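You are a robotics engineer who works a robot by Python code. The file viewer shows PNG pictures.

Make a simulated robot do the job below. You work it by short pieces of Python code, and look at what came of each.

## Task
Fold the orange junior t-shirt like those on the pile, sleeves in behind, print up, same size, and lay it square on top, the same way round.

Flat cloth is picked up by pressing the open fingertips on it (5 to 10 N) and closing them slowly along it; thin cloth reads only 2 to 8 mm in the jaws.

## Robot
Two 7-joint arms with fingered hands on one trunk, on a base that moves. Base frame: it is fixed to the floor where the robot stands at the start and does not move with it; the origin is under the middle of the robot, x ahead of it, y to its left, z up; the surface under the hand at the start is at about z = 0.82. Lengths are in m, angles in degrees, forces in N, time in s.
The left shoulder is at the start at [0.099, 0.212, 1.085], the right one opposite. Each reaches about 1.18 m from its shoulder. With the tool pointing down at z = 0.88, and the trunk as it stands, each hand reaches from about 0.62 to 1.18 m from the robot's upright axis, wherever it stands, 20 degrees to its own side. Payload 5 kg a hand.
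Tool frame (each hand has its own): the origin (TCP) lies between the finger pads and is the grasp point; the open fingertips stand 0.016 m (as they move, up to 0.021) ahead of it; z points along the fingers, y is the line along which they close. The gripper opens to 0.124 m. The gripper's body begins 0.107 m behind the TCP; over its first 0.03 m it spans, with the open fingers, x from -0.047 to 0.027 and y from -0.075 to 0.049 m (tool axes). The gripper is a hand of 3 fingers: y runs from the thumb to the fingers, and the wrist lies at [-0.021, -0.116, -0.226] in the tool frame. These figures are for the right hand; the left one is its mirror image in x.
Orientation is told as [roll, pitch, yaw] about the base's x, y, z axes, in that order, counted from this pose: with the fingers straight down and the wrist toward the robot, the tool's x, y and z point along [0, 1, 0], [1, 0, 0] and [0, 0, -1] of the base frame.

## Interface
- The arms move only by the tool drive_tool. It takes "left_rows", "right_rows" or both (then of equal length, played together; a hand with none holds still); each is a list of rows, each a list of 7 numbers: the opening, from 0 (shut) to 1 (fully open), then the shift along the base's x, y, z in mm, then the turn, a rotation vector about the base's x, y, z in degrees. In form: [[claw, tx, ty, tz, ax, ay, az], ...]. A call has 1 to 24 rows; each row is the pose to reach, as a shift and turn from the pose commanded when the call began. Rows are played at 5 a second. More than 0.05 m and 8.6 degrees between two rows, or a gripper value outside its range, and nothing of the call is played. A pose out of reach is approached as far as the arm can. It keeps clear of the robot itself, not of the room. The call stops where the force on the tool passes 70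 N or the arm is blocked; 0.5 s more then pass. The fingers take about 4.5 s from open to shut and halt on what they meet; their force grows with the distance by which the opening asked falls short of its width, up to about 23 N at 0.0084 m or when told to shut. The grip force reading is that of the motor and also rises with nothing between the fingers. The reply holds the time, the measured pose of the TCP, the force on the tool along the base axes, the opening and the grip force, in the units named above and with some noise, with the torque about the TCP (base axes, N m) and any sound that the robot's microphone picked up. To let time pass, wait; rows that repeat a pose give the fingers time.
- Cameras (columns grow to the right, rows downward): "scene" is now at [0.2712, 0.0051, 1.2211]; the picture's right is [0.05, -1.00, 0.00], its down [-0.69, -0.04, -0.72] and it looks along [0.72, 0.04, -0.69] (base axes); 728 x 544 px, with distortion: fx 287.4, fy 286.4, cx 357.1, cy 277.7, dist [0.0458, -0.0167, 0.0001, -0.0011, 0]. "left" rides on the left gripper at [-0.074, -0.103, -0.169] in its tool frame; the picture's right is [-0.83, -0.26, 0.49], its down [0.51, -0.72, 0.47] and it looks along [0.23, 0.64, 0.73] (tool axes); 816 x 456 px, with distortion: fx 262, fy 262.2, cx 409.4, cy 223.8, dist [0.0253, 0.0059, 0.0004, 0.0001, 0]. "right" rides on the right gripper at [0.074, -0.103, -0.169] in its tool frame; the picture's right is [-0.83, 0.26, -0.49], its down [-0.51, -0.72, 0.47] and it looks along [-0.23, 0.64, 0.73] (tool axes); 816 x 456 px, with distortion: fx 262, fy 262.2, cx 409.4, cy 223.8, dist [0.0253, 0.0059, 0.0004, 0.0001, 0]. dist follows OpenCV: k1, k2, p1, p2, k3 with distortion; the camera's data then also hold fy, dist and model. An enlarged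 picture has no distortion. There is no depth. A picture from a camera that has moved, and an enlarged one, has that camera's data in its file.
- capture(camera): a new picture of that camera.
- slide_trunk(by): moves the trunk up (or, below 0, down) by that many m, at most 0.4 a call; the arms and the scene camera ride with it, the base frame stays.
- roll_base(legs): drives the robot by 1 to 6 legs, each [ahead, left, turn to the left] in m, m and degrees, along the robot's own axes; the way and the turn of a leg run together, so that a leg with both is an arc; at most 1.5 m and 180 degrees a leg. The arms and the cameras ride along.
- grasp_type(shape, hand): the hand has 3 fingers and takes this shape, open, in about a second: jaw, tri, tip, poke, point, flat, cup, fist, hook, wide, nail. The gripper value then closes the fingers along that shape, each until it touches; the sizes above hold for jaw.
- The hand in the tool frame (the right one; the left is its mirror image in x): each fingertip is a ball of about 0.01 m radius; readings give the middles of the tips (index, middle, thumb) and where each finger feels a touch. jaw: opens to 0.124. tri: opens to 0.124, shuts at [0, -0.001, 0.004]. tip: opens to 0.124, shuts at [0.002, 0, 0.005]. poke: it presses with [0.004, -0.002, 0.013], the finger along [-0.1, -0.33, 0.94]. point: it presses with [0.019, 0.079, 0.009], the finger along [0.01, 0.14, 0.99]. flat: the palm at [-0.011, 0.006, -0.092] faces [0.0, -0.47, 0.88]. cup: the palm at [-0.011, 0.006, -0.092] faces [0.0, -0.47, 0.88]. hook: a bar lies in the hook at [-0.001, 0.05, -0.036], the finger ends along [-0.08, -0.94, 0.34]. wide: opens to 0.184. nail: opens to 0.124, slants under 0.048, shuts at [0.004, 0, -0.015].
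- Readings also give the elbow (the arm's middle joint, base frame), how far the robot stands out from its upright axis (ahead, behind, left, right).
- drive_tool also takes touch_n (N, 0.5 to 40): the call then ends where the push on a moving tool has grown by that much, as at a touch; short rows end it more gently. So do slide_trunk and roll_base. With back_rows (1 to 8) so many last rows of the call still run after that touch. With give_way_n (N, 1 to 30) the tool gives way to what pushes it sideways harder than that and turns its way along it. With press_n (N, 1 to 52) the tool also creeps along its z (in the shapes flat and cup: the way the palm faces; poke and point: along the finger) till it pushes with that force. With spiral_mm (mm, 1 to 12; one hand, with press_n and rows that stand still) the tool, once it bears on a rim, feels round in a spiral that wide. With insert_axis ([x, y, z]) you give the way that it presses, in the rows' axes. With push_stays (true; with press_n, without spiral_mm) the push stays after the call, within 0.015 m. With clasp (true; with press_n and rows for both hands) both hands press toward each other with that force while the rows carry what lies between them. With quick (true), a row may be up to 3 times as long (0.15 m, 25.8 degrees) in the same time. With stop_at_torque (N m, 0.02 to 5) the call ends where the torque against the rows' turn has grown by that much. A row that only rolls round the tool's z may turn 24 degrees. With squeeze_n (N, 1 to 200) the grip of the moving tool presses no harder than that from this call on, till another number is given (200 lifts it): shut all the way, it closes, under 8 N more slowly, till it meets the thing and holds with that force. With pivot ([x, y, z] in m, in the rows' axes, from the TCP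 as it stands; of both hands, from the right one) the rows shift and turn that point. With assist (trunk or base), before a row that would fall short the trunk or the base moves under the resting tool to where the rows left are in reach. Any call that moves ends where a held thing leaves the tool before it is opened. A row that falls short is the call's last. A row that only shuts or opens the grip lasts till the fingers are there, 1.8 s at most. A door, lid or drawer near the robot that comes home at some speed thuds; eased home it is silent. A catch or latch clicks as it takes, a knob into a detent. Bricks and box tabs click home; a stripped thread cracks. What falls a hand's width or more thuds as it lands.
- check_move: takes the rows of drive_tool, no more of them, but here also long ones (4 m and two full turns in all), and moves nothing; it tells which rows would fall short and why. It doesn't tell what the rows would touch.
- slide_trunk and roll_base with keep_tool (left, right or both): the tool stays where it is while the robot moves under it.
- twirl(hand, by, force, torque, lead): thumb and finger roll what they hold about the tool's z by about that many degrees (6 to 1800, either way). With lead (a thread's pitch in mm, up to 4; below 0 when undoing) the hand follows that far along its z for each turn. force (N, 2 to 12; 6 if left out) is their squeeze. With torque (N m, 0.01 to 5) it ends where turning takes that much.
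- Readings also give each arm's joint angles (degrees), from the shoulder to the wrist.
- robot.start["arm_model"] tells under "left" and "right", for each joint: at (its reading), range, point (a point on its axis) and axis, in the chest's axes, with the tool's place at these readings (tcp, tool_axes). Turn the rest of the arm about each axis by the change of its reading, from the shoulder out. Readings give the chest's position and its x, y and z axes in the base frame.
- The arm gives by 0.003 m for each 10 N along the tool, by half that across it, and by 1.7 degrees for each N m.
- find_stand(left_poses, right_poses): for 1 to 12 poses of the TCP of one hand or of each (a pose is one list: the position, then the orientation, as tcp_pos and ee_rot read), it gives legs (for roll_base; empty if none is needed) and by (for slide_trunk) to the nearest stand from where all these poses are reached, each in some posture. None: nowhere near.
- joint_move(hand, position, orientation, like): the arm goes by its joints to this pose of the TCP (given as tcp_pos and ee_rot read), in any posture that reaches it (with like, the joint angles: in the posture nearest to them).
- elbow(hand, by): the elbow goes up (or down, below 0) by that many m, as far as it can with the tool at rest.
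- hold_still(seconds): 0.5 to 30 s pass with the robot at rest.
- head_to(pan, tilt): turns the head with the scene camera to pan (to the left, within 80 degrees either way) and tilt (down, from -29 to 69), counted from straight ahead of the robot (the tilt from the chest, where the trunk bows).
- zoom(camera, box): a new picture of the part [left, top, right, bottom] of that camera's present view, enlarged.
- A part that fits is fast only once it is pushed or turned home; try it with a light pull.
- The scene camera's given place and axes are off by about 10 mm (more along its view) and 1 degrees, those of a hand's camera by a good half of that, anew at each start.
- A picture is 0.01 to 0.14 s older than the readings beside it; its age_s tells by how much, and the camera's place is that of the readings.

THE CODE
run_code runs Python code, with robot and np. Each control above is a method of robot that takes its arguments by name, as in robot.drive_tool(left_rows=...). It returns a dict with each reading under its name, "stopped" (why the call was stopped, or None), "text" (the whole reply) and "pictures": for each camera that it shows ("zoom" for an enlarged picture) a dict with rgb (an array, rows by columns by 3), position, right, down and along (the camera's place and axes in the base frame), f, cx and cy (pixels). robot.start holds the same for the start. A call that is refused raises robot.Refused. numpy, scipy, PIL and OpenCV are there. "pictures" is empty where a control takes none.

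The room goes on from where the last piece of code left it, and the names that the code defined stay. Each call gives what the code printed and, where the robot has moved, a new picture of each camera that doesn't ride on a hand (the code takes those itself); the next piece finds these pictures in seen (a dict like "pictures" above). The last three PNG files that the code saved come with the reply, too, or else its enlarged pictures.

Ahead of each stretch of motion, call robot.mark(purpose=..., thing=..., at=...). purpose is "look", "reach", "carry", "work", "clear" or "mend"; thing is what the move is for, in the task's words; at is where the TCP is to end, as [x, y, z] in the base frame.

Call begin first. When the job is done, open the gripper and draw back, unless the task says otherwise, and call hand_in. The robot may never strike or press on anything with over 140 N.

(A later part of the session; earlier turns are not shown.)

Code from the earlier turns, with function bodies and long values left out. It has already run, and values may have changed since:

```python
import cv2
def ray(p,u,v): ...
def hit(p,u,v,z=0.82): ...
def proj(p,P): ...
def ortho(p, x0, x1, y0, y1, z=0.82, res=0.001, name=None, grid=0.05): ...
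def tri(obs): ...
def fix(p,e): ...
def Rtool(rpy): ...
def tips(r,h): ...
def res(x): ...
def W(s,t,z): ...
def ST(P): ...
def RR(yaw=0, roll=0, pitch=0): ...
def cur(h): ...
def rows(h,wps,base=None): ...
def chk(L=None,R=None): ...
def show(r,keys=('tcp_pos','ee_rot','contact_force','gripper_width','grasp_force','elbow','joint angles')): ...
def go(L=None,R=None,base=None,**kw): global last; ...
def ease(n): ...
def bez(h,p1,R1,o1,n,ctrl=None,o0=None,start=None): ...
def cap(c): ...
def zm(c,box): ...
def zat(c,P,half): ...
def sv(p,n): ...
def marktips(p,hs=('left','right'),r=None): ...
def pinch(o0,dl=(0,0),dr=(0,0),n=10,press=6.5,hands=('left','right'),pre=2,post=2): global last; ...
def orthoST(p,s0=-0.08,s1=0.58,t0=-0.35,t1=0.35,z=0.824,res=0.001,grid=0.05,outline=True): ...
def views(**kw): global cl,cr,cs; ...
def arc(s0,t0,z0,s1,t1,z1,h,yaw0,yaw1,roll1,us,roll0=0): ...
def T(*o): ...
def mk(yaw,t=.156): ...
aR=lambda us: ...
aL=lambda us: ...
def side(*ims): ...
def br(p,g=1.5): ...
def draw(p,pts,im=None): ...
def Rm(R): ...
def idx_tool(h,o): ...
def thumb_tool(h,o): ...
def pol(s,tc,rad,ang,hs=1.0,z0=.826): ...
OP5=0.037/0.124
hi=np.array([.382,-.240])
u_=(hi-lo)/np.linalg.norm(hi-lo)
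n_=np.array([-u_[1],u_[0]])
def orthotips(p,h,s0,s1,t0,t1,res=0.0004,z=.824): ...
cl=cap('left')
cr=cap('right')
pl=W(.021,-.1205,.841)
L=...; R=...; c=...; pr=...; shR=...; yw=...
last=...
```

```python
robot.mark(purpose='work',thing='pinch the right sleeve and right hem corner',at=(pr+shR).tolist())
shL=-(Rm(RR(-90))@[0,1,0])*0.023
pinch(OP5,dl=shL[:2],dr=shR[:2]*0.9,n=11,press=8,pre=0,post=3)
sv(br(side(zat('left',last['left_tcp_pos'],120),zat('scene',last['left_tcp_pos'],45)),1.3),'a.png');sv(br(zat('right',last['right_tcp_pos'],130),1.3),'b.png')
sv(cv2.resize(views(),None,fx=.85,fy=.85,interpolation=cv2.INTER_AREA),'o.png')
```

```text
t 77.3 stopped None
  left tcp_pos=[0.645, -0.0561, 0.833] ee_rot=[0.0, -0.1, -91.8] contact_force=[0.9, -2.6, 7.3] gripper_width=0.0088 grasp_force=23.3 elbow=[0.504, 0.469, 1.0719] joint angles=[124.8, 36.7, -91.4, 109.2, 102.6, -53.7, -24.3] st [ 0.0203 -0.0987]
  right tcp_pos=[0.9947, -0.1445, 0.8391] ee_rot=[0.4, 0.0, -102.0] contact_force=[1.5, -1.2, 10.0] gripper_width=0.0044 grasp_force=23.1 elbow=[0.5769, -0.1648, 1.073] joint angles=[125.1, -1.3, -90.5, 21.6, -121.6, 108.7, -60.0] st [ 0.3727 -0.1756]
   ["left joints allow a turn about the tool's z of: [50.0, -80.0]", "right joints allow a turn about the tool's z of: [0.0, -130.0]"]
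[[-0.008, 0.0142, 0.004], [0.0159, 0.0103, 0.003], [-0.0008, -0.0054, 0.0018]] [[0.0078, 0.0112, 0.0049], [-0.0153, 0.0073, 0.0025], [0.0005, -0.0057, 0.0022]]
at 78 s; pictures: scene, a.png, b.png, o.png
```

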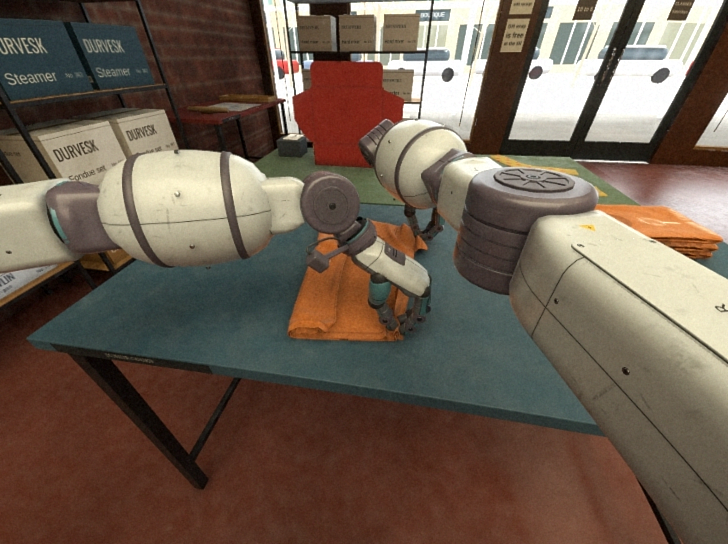

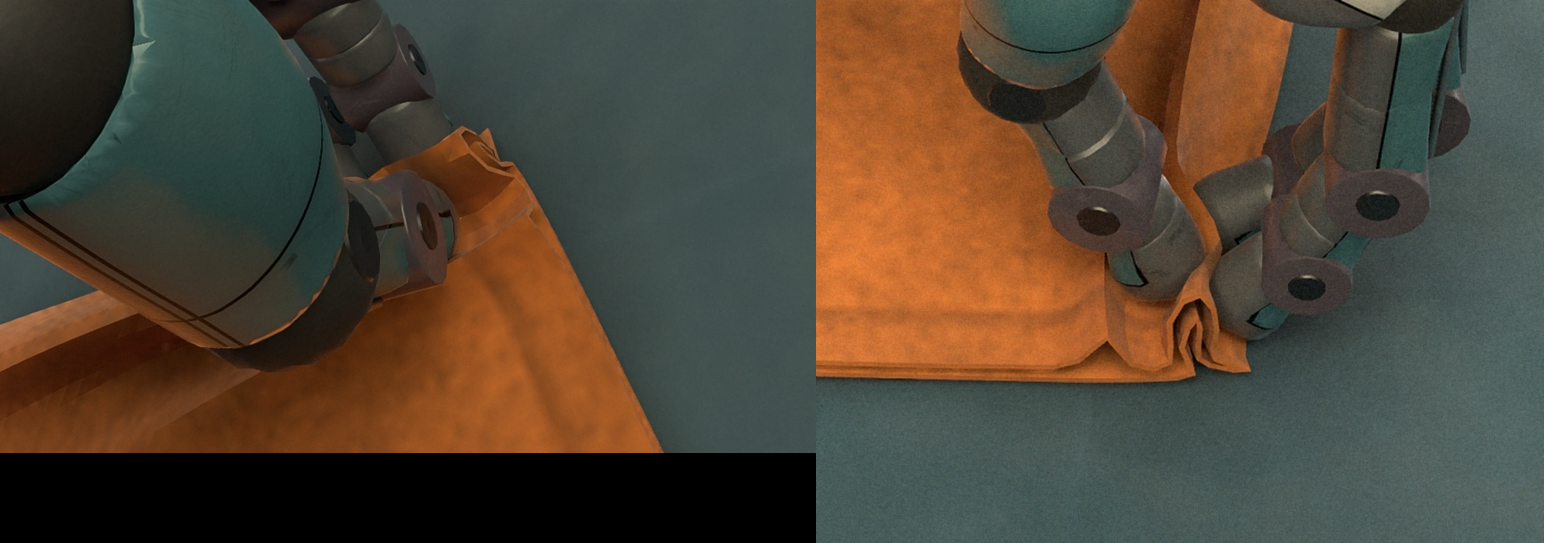

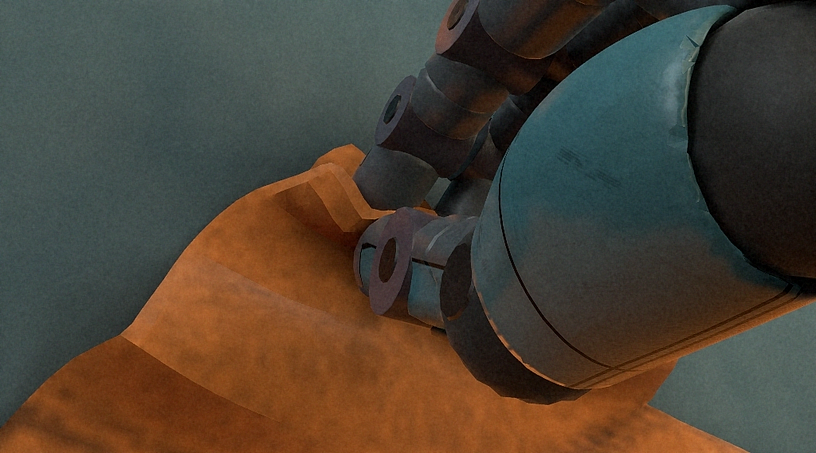

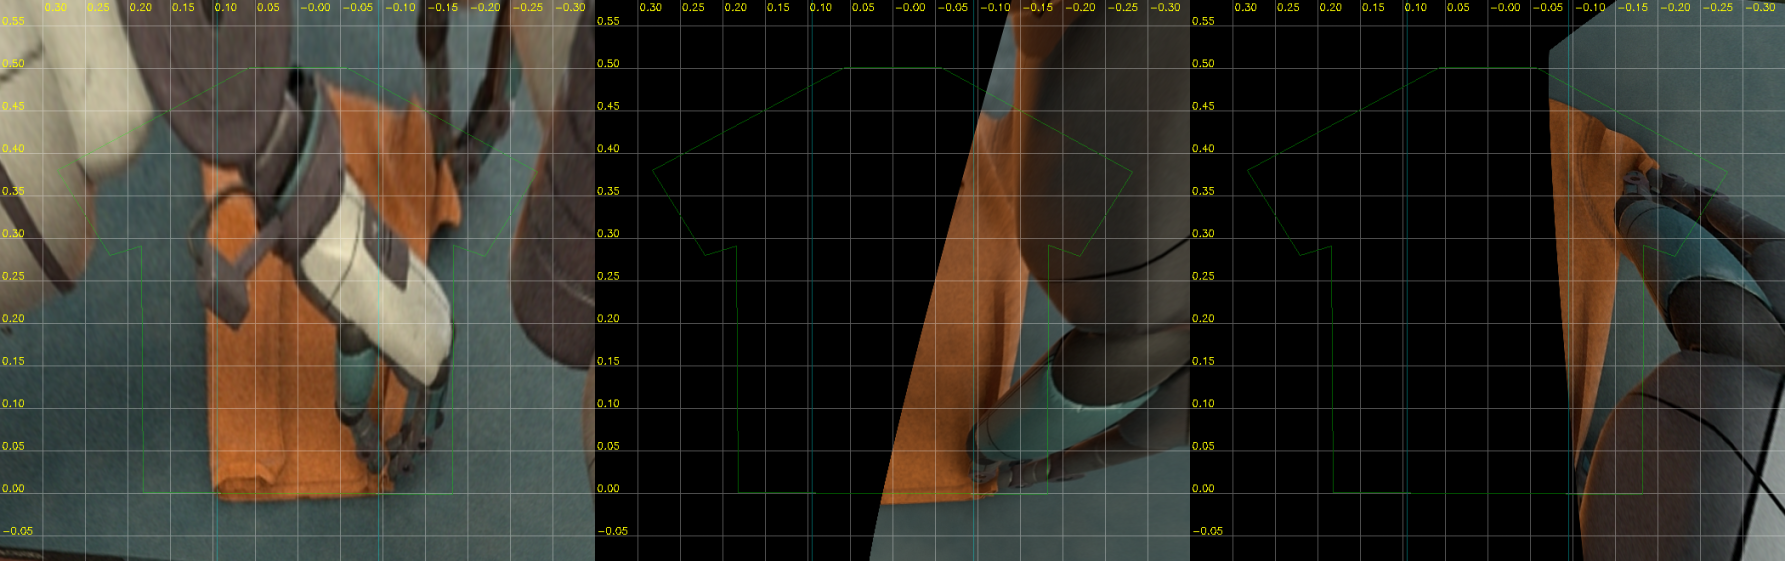

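```python
def arc2(s0,t0,z0,s1,t1,z1,h,yaw0,yaw1,roll1,us,roll0=0,yp=1.0):
    out=[]
    for u in us:
        ph=np.pi*u; w=(1-np.cos(ph))/2
        out.append((W(s0+(s1-s0)*min(1,u*2.5),t0+(t1-t0)*w,z0+(z1-z0)*w+h*np.sin(ph)),RR(yaw0+(yaw1-yaw0)*u**yp,roll0+(roll1-roll0)*u),0))
    return out
us=ease(18)
L=arc2(.0203,-.0987,.833,.024,-.050,.853,.017,-90,-90,-25,us); R=arc2(.3727,-.1756,.839,.366,.026,.860,.088,-100,-58,0,us,yp=.7)
print([round(float(np.linalg.norm(a[0]-b[0])),3) for a,b in zip(L,R)])
c=chk(L,R)
if 'every row is in reach' in c['text']:
    robot.mark(purpose='work',thing='fold the right side and sleeve in',at=R[-1][0].tolist())
    go(L,R)
    sv(cv2.resize(views(),None,fx=.85,fy=.85,interpolation=cv2.INTER_AREA),'o.png'); sv(np.vstack([cl['rgb'],cr['rgb']]),'lr.png'); sv(zat('scene',W(.15,.0,.85),110),'s.png')
```

```text
[0.36, 0.359, 0.358, 0.357, 0.355, 0.353, 0.352, 0.351, 0.351, 0.351, 0.351, 0.351, 0.351, 0.351, 0.351, 0.351, 0.351, 0.35]
every row is in reach
left fingertips at the last pose, as now bent (base frame): [[0.643, -0.02, 0.851], [0.667, -0.017, 0.85], [0.65, -0.001, 0.845]]
right fingertips at the last pose, as now bent (base frame): [[1.006, 0.052, 0.848], [0.986, 0.043, 0.851], [0.991, 0.064, 0.851]]
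t 84.7 stopped None
  left tcp_pos=[0.6514, -0.0063, 0.8493] ee_rot=[0.3, -24.7, -91.9] contact_force=[0.0, -0.1, -0.2] gripper_width=0.0084 grasp_force=23.2 elbow=[0.423, 0.5542, 0.989] joint angles=[108.7, 49.7, -77.4, 110.6, 121.7, -44.1, -50.4] st [ 0.0251 -0.0487]
  right tcp_pos=[0.9948, 0.0578, 0.8538] ee_rot=[-0.2, -0.2, -60.0] contact_force=[-0.2, 0.1, 0.2] gripper_width=0.0032 grasp_force=23.0 elbow=[0.5719, -0.127, 1.0888] joint angles=[127.3, -5.9, -93.9, 37.2, -122.5, 96.7, -78.8] st [0.3662 0.0266]
   ["left joints allow a turn about the tool's z of: [40.0, -30.0]", "right joints allow a turn about the tool's z of: [10.0, -90.0]"]
at 85 s; pictures: scene, o.png, lr.png, s.png
```

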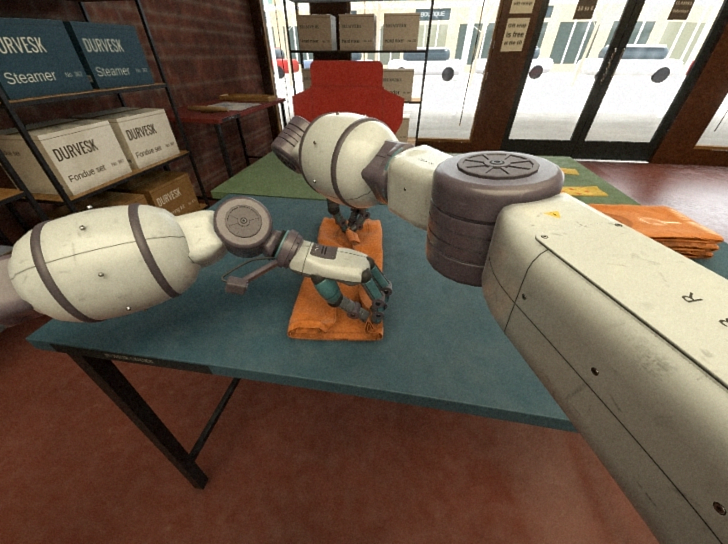

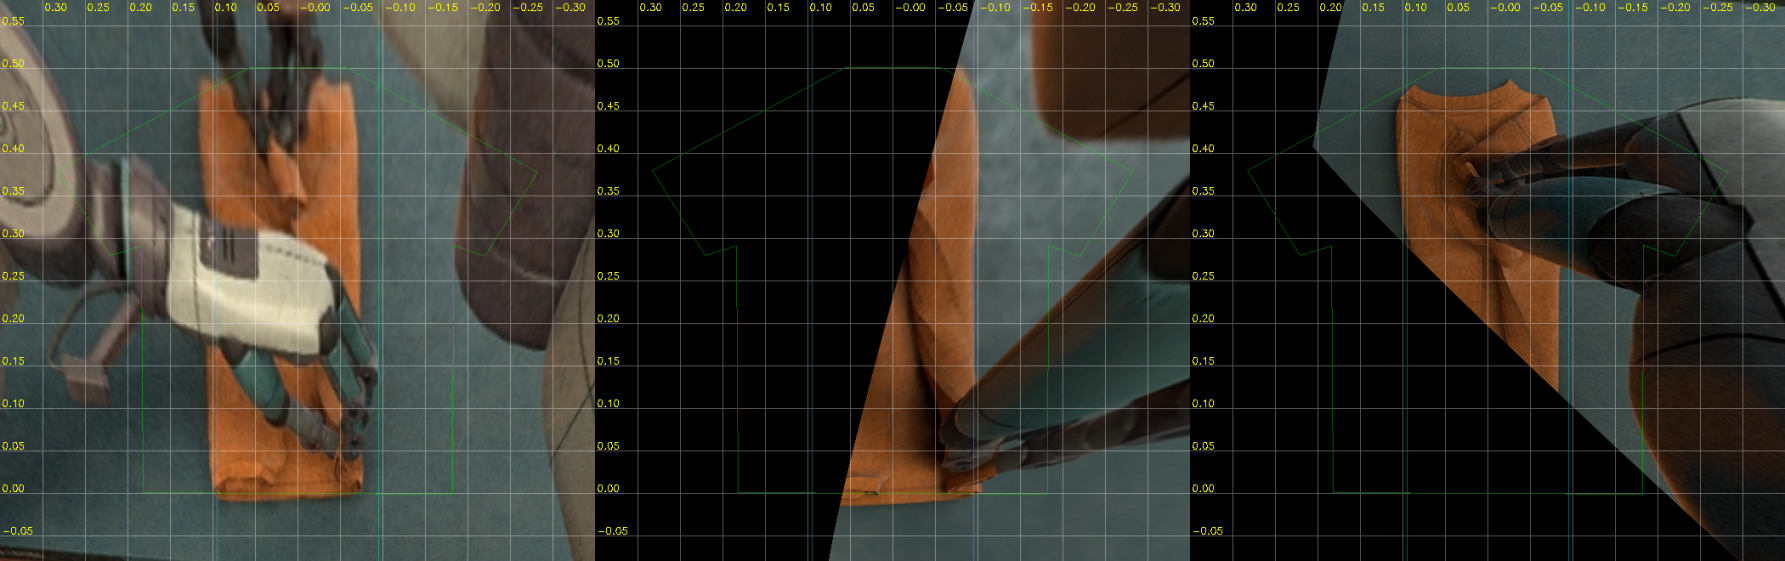

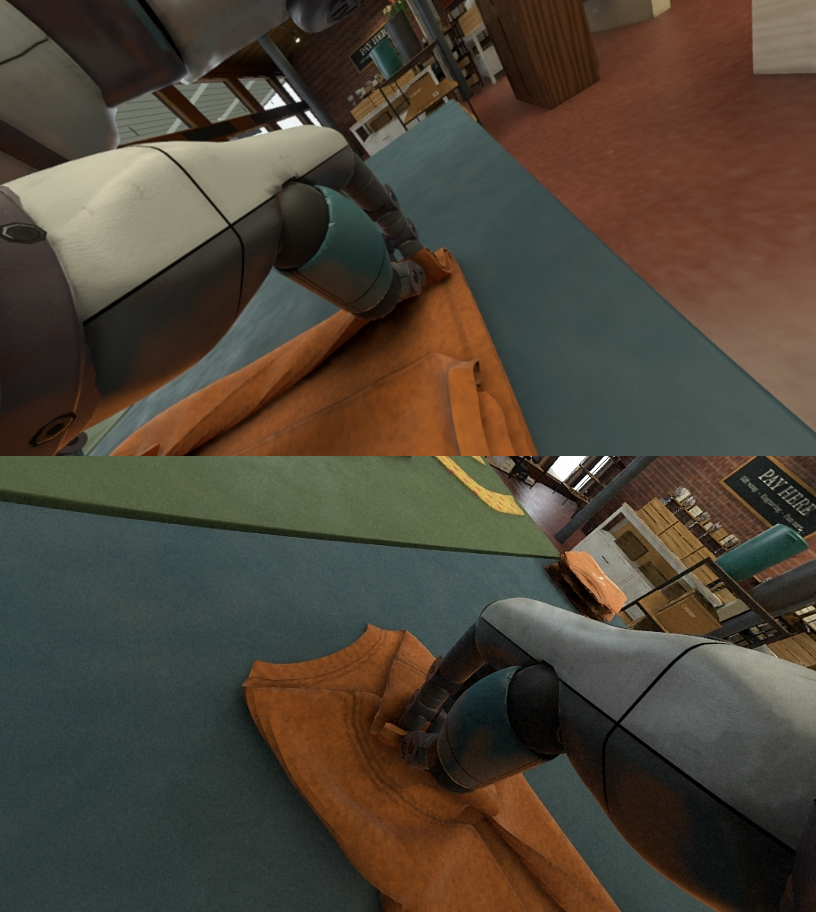

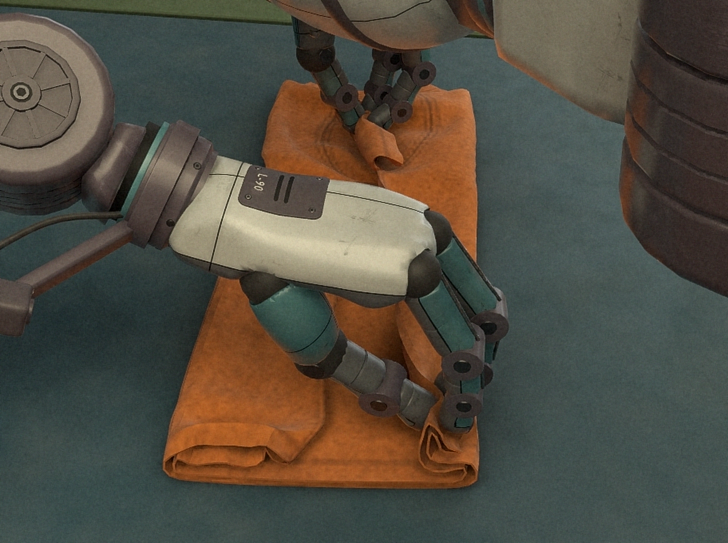

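```python
L=[(W(.025,t,z),RR(-90,ro),o) for t,z,ro,o in[(-.052,.850,-24,0),(-.055,.850,-22,.04),(-.057,.851,-20,.12),(-.058,.853,-18,.2),(-.059,.857,-15,.25)]]
R=[(W(.366,t,z),RR(-58),o) for t,z,o in[(.022,.853,0),(.018,.852,.02),(.016,.852,.1),(.015,.853,.18),(.015,.857,.24)]]
L+=bez('left',W(.035,-.095,.905),RR(-45,0),.2,8,ctrl=W(.025,-.058,.905),o0=.25,start=L[-1][:2])
R+=bez('right',W(.36,-.04,.915),RR(0),.24,8,ctrl=W(.366,.015,.915),o0=.24,start=R[-1][:2])
R=R[:5]+bez('right',W(.36,-.04,.915),RR(-15),.24,8,ctrl=W(.366,.015,.915),o0=.24,start=R[4][:2])
c=chk(L,R)
if 'every row is in reach' in c['text']:
    robot.mark(purpose='clear',thing='right side of the orange t-shirt',at=R[-1][0].tolist())
    go(L,R)
    sv(cv2.resize(views(),None,fx=.85,fy=.85,interpolation=cv2.INTER_AREA),'o.png'); sv(np.vstack([cl['rgb'],cr['rgb']]),'lr.png'); sv(zat('scene',W(.15,.0,.85),110),'s.png')
```

```text
every row is in reach
left fingertips at the last pose, as now bent (base frame): [[0.663, -0.068, 0.901], [0.678, -0.049, 0.901], [0.655, -0.049, 0.904]]
right fingertips at the last pose, as now bent (base frame): [[0.999, -0.005, 0.91], [0.99, -0.025, 0.912], [0.98, -0.007, 0.913]]
t 87.8 stopped None
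  left tcp_pos=[0.6592, -0.0525, 0.9043] ee_rot=[-0.3, 0.1, -46.7] contact_force=[-0.1, -0.2, 0.1] gripper_width=0.0256 grasp_force=0.1 elbow=[0.4941, 0.477, 1.148] joint angles=[136.1, 37.9, -95.1, 119.6, 73.6, -57.5, 42.2] st [ 0.0344 -0.0947]
  right tcp_pos=[0.9862, -0.0089, 0.9147] ee_rot=[-0.1, -0.1, -16.6] contact_force=[0.2, 0.1, 0.0] gripper_width=0.0304 grasp_force=0.0 elbow=[0.5659, -0.3181, 1.119] joint angles=[130.6, 17.1, -90.2, 68.5, -121.3, 79.2, -109.3] st [ 0.3598 -0.0404]
   ["left joints allow a turn about the tool's z of: [80.0, -90.0]", "right joints allow a turn about the tool's z of: [70.0, -50.0]"]
at 88 s; pictures: scene, o.png, lr.png, s.png
```

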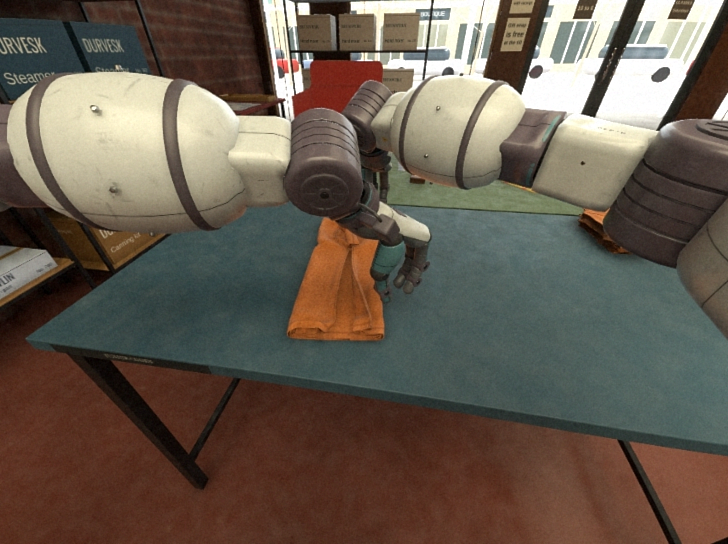

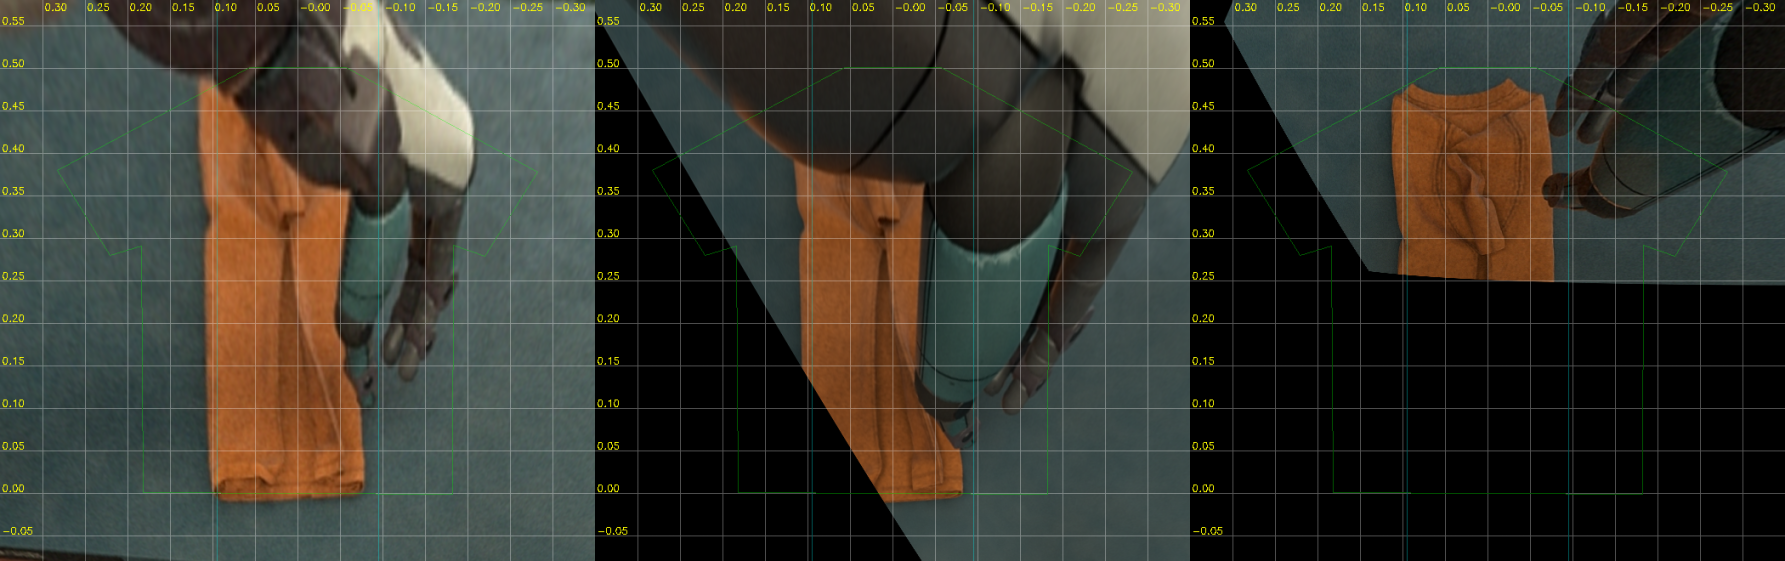

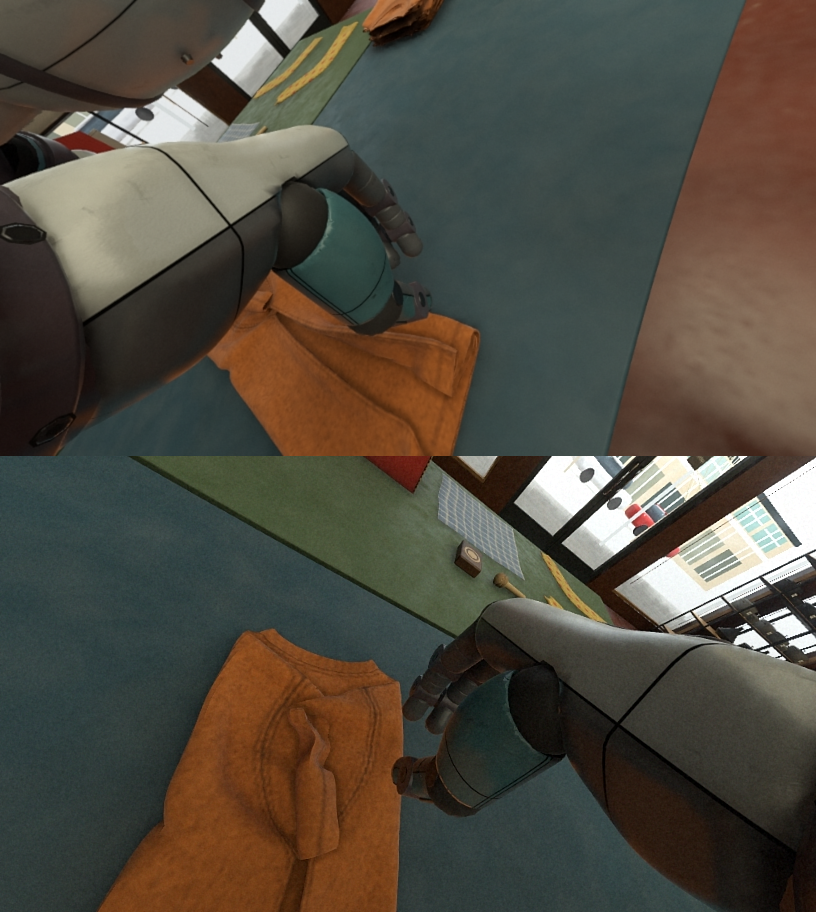

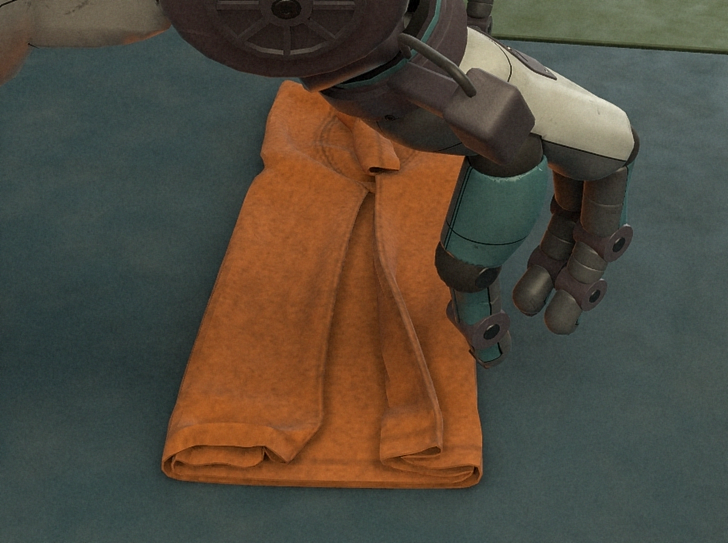

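```python
a2=zat('left',W(.03,-.04,.835),100);b2=zat('scene',W(.03,-.04,.835),40);a1=zat('right',W(.34,.0,.84),130);b1=zat('scene',W(.31,.0,.84),30);c1=zat('left',W(.30,.0,.84),45)
sv(br(side(a2,b2),1.4),'a.png');sv(br(side(a1,b1),1.3),'b.png');sv(br(c1,1.4),'c.png')
```

```text
at 88 s; pictures: a.png, b.png, c.png
```

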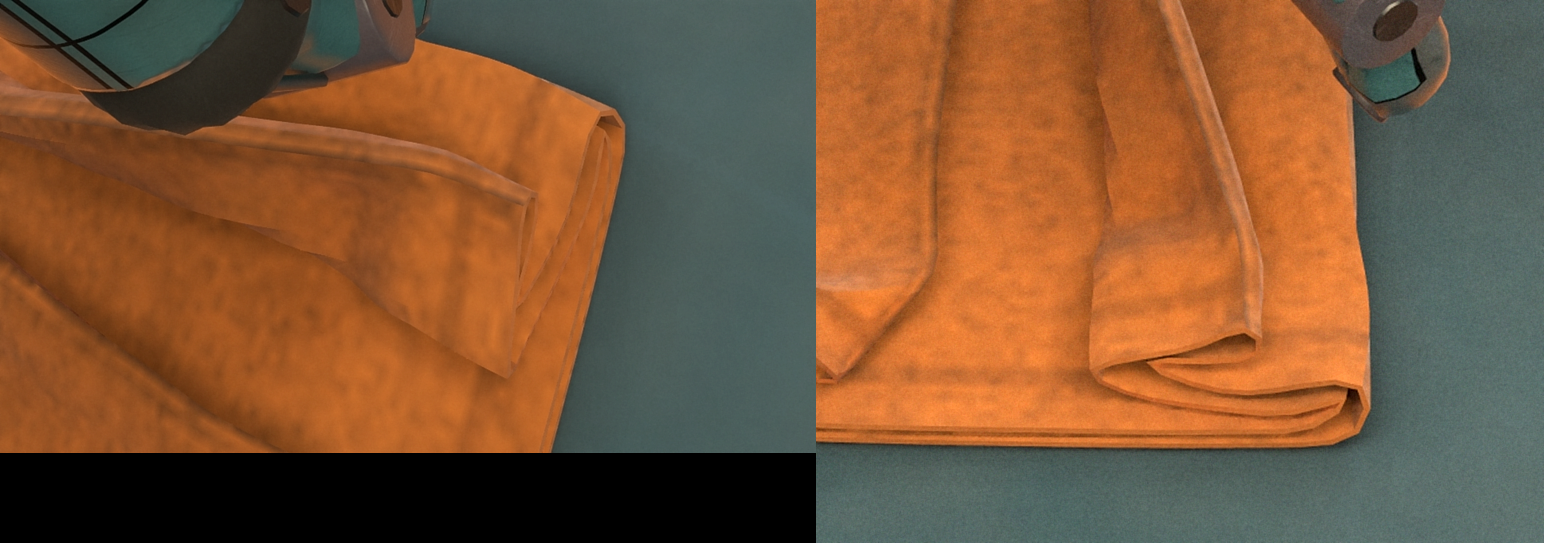

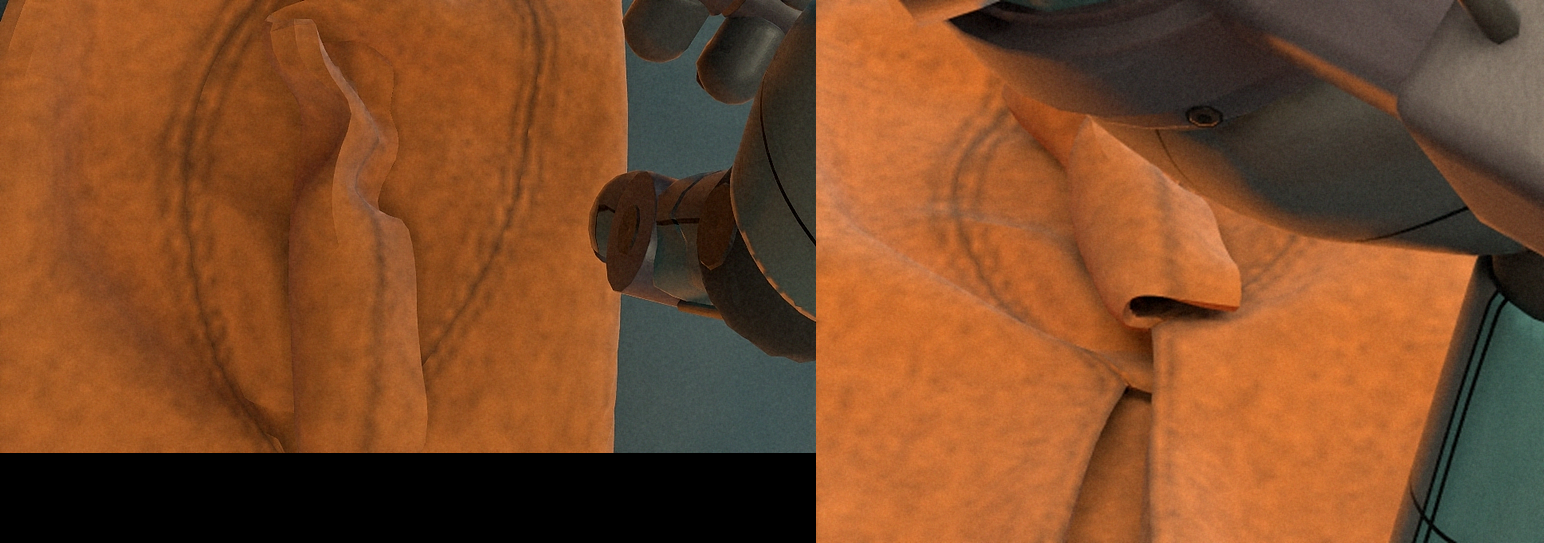

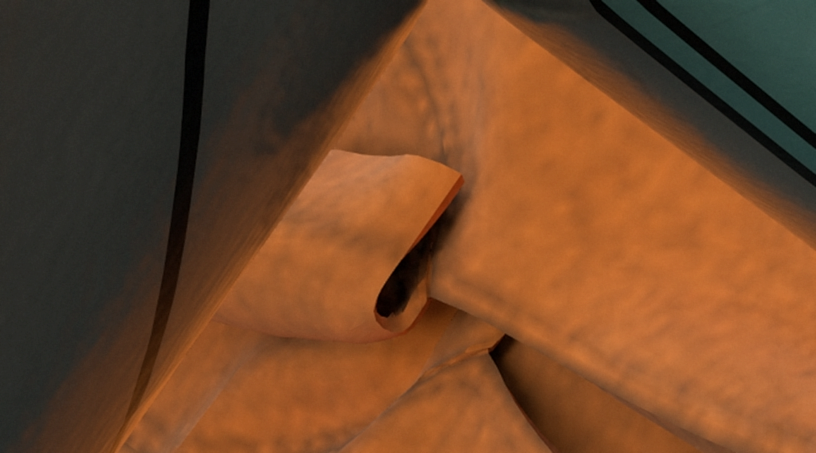

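```python
print('tail tip',T((a2,535,197),(b2,1259-816,340)))
print('tail loop',T((a2,511,377),(b2,1092-816,372)))
print('fold loop',T((a2,623,122),(b2,1368-816,398)))
print('cuff lo',T((b1,1240-816,308),(c1,464,177)))
print('cuff k',T((a1,400,219),(b1,1205-816,197)),T((a1,335,170),(b1,1088-816,116)))
print('armpit R',T((b1,1152-816,325),(c1,428,296)))
print('armpit L',T((b1,1127-816,385),(c1,489,351)))
print([ST(hit(a1,u,v,.86)).round(3) for u,v in((298,22),(360,105),(400,219),(425,420))])
```

```text
tail tip (array([ 3.000e-04, -5.760e-02,  8.504e-01]), [np.float64(0.0017), np.float64(0.0017)])
tail loop (array([-0.0035, -0.0257,  0.8421]), [np.float64(0.002), np.float64(0.002)])
fold loop (array([-0.0109, -0.0781,  0.8487]), [np.float64(0.0011), np.float64(0.0011)])
cuff lo (array([ 0.29  , -0.0124,  0.8439]), [np.float64(0.0015), np.float64(0.0015)])
cuff k (array([3.427e-01, 8.000e-04, 8.420e-01]), [np.float64(0.0013), np.float64(0.0013)]) (array([0.3467, 0.0254, 0.8599]), [np.float64(0.0007), np.float64(0.0007)])
armpit R (array([0.2868, 0.0061, 0.8405]), [np.float64(0.0017), np.float64(0.0017)])
armpit L (array([0.2828, 0.0111, 0.8279]), [np.float64(0.0016), np.float64(0.0016)])
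[array([0.383, 0.043]), array([0.365, 0.023]), array([0.338, 0.006]), array([ 0.295, -0.009])]
at 88 s; pictures: none, as the robot has not moved
```

```python
oS=0.03/0.124
L=bez('left',W(.032,-.082,.860),RR(-12),oS,6,ctrl=W(.033,-.10,.875)); R=bez('right',W(.342,-.028,.858),RR(17),oS,6,ctrl=W(.35,-.04,.885))
for u in np.arange(1,10)/9:
    L.append((W(.032-.004*u,-.082+.086*u,.860-.016*np.clip((u-.15)/.65,0,1)),RR(-12),oS))
    R.append((W(.342-.024*u,-.028+.097*u,.858-.004*np.sin(np.pi*u)),RR(17),oS))
L+=bez('left',W(.06,.06,.92),RR(-15),.3,6,ctrl=W(.028,.012,.895),o0=oS,start=L[-1][:2])
R+=bez('right',W(.37,.02,.925),RR(15),.3,6,ctrl=W(.315,.085,.90),o0=oS,start=R[-1][:2])
c=chk(L,R)
if 'every row is in reach' in c['text']:
    robot.mark(purpose='work',thing='smooth the folded right sleeve and hem corner',at=R[14][0].tolist())
    go(L,R)
    sv(cv2.resize(views(),None,fx=.85,fy=.85,interpolation=cv2.INTER_AREA),'o.png'); sv(np.vstack([cl['rgb'],cr['rgb']]),'lr.png'); sv(zat('scene',W(.15,.0,.85),110),'s.png')
```

```text
every row is in reach
left fingertips at the last pose, as now bent (base frame): [[0.709, 0.087, 0.915], [0.716, 0.109, 0.915], [0.668, 0.108, 0.917]]
right fingertips at the last pose, as now bent (base frame): [[1.02, 0.065, 0.92], [1.027, 0.041, 0.92], [0.973, 0.045, 0.922]]
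t 92.4 stopped None
  left tcp_pos=[0.69, 0.1013, 0.9198] ee_rot=[0.0, -0.1, -17.0] contact_force=[0.2, -0.1, 0.1] gripper_width=0.0372 grasp_force=0.0 elbow=[0.4169, 0.565, 1.1508] joint angles=[139.6, 51.7, -96.7, 124.6, 66.7, -68.6, 61.9] st [0.0601 0.0601]
  right tcp_pos=[0.999, 0.0504, 0.9251] ee_rot=[0.0, 0.4, 13.1] contact_force=[0.8, -0.4, -0.4] gripper_width=0.037 grasp_force=0.1 elbow=[0.5711, -0.2979, 1.1089] joint angles=[129.5, 14.7, -86.2, 62.4, -111.4, 65.7, -141.5] st [0.3706 0.0193]
   ["left joints allow a turn about the tool's z of: [190.0, -120.0]", "right joints allow a turn about the tool's z of: [80.0, -20.0]"]
at 92 s; pictures: scene, o.png, lr.png, s.png
```

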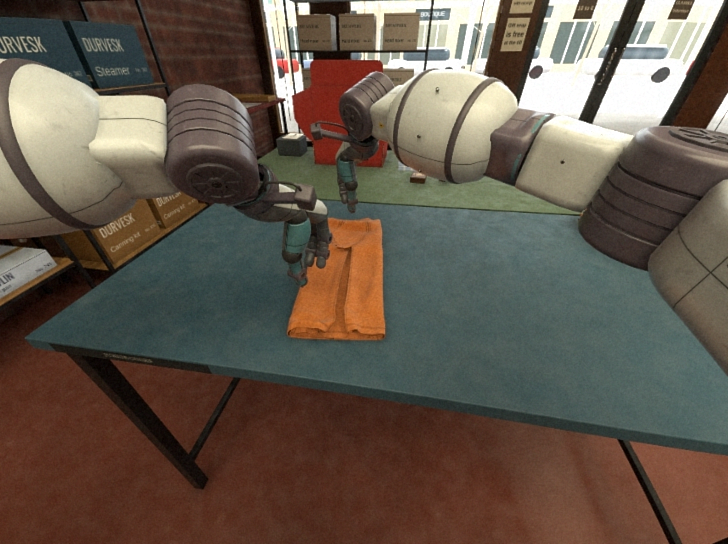

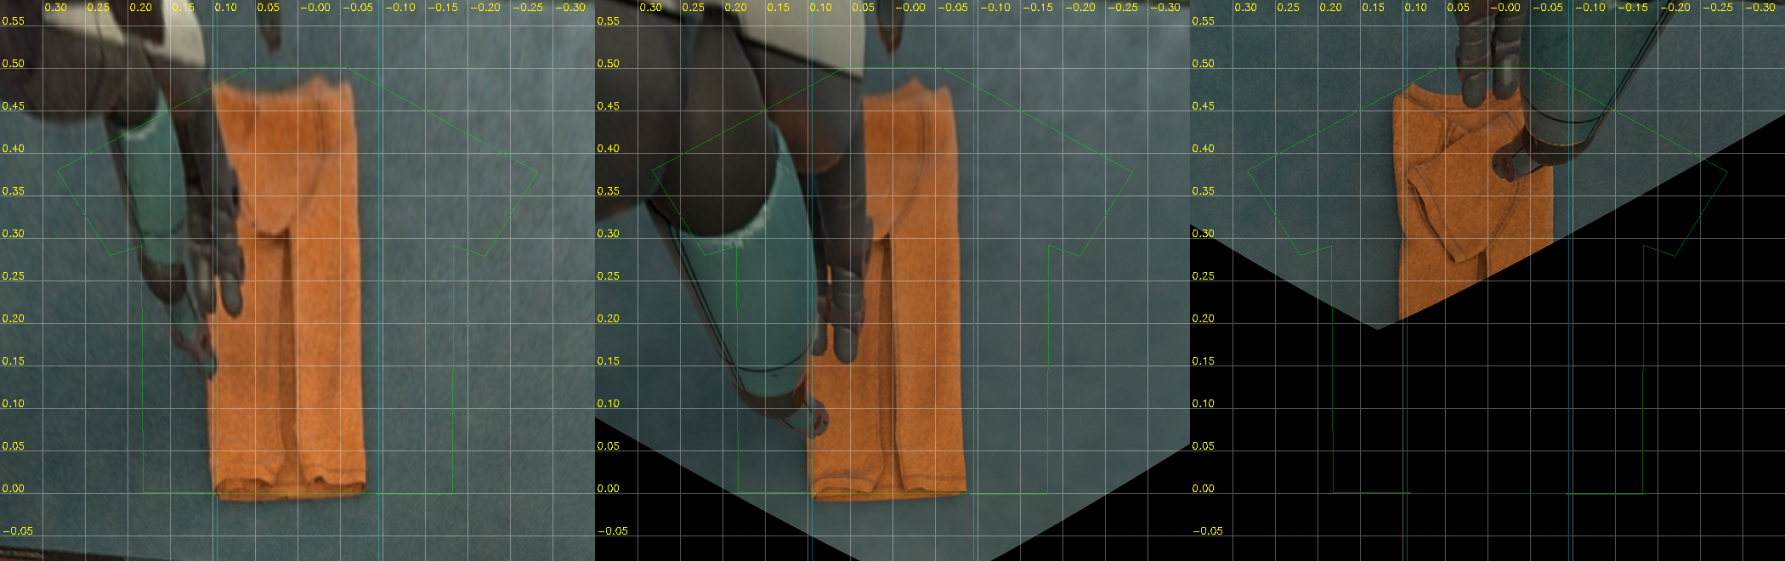

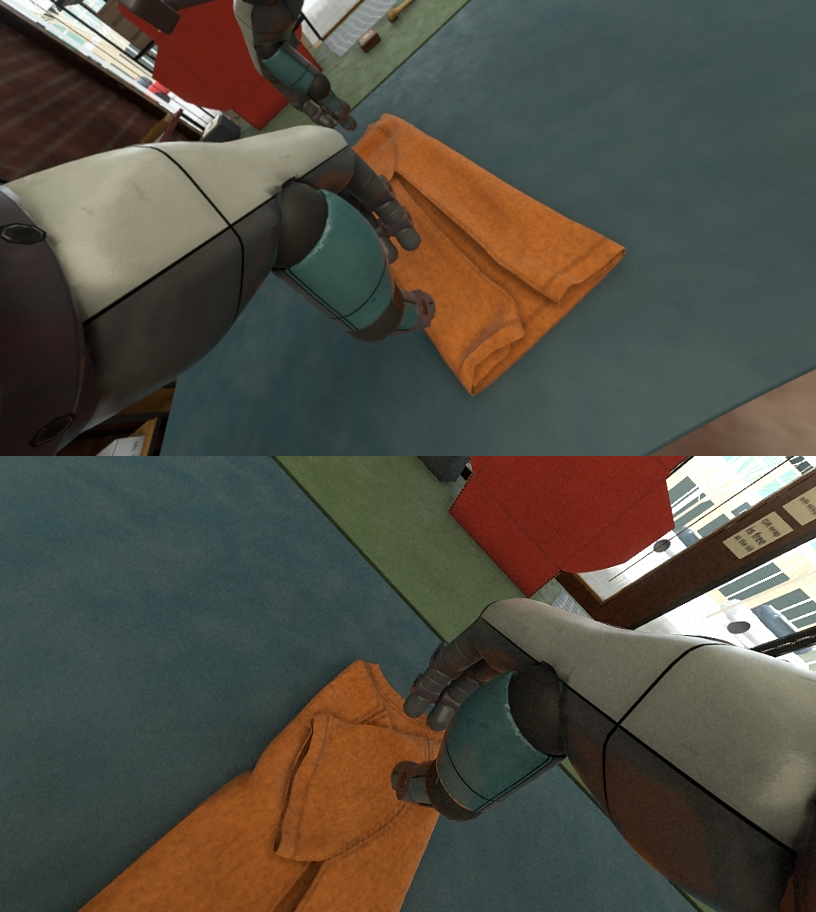

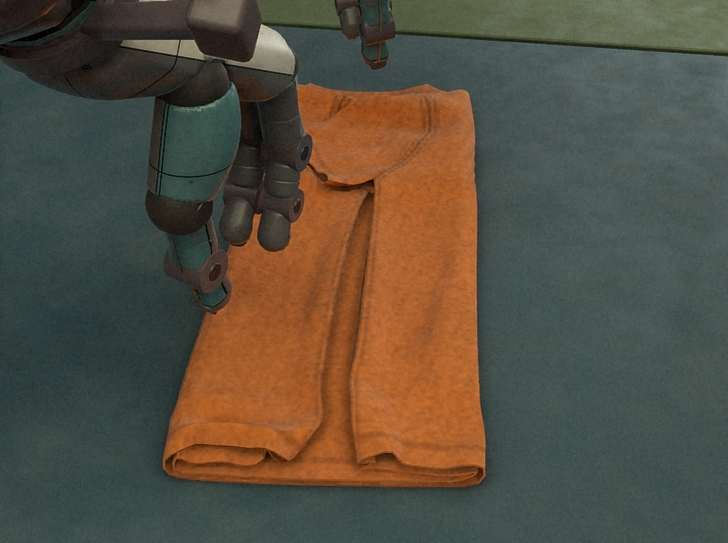

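```python
OP6=0.036/0.124
def test(Lp,Rp):
    c=robot.check_move(left_rows=rows('left',Lp),right_rows=rows('right',Rp)); print([l for l in c['text'].split('\n') if 'fingertips' not in l]); return 'every row is in reach' in c['text']
for yw,ro in((12,6),(15,6),(20,5)):
  for pe in(-30,-20):
    Lp=[(W(.30,.13,.93),RR(-yw,-ro),.3),(W(.445,.091,.875),RR(-yw,-ro),.3),(W(.445,.091,.836),RR(-yw,-ro),.3),(W(.425,.091,.836),RR(-yw,-ro),0),(W(.24,.088,1.0),RR(-yw,-ro-3,pe/2),0),(W(.1,.085,.92),RR(-yw,-ro-4,pe*.8),0),(W(.025,.082,.865),RR(-yw,-ro-5,pe),0)]
    Rp=[(W(.42,-.03,.91),RR(yw,ro),.3),(W(.448,-.042,.875),RR(yw,ro),.3),(W(.448,-.042,.84),RR(yw,ro),.3),(W(.428,-.042,.84),RR(yw,ro),0),(W(.24,-.047,1.0),RR(yw,ro+3,pe/2),0),(W(.1,-.05,.92),RR(yw,ro+4,pe*.8),0),(W(.028,-.054,.868),RR(yw,ro+5,pe),0)]
    print(yw,ro,pe); test(Lp,Rp)
print(Rm(RR(0,0,-30))@[0,0,1])
```

```text
12 6 -30
['right hand would fall short: row 7 (row 7: joint 5 at its end (1 is at the shoulder); short by 0.031 m and 2.0 degrees; another posture of the arm reaches the last pose; with assist the robot looks for a place from which the rows are in reach)']
12 6 -20
['every row is in reach']
15 6 -30
['right hand would fall short: row 7 (row 7: joint 5 at its end (1 is at the shoulder); short by 0.032 m and 2.0 degrees; another posture of the arm reaches the last pose; with assist the robot looks for a place from which the rows are in reach)']
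15 6 -20
['every row is in reach']
20 5 -30
['right hand would fall short: row 7 (row 7: joint 5 at its end (1 is at the shoulder); short by 0.027 m and 2.0 degrees; another posture of the arm reaches the last pose; with assist the robot looks for a place from which the rows are in reach)']
20 5 -20
['every row is in reach']
[ 0.49973161 -0.01638029 -0.8660254 ]
at 92 s; pictures: scene
```

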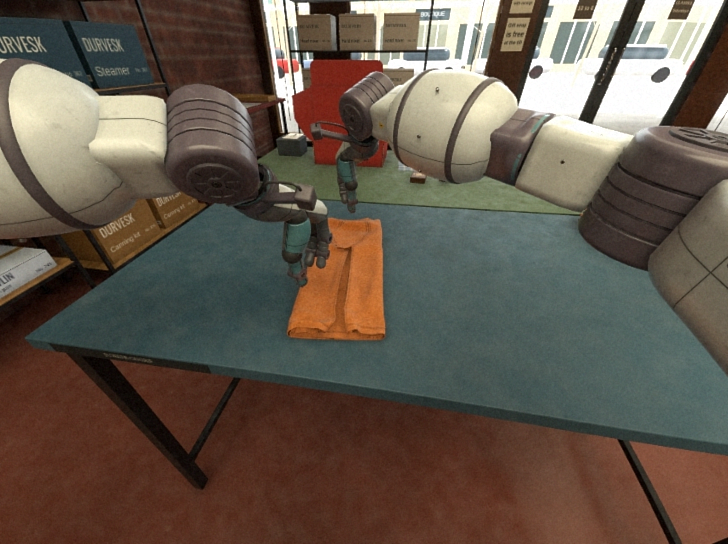

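```python
Rl=RR(-13,-6);Rr_=RR(13,6)
pl=W(.445,.091,.872);pr=W(.448,-.042,.875)
L=bez('left',pl,Rl,OP6,14,ctrl=W(.36,.14,.95));R=bez('right',pr,Rr_,OP6,10,ctrl=W(.42,-.05,.93)); R+=[R[-1]]*4
R=bez('right',pr,Rr_,OP6,14,ctrl=W(.41,-.07,.93))
if test(L,R):
    robot.mark(purpose='reach',thing='shoulders of the orange t-shirt',at=pl.tolist())
    go(L,R)
    cl=cap('left');cr=cap('right')
    a1=zat('left',W(.45,.06,.83),200);a2=zat('right',W(.45,-.01,.83),200)
    sv(side(orthotips(a1,'left',.36,.52,-.09,.14,z=.828),orthotips(a2,'right',.36,.52,-.09,.14,z=.828)),'o.png'); sv(br(np.vstack([a1['rgb'],a2['rgb']]),1.3),'lr.png')
```

```text
['every row is in reach']
t 95.6 stopped None
  left tcp_pos=[1.0752, 0.1189, 0.872] ee_rot=[-5.8, -1.1, -15.1] contact_force=[0.3, -0.2, -0.1] gripper_width=0.0367 grasp_force=0.1 elbow=[0.5583, 0.354, 1.0879] joint angles=[127.0, 21.5, -90.2, 47.4, 87.8, -52.0, 13.6] st [0.4445 0.0903]
  right tcp_pos=[1.0738, -0.0125, 0.875] ee_rot=[5.7, -1.2, 11.2] contact_force=[-0.1, -0.2, 0.0] gripper_width=0.0367 grasp_force=0.1 elbow=[0.5731, -0.2872, 1.0709] joint angles=[124.3, 13.3, -82.8, 46.3, -106.6, 56.2, -153.8] st [ 0.4474 -0.0411]
   ["left joints allow a turn about the tool's z of: [30.0, -70.0]", "right joints allow a turn about the tool's z of: [60.0, -10.0]"]
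at 96 s; pictures: scene, o.png, lr.png
```

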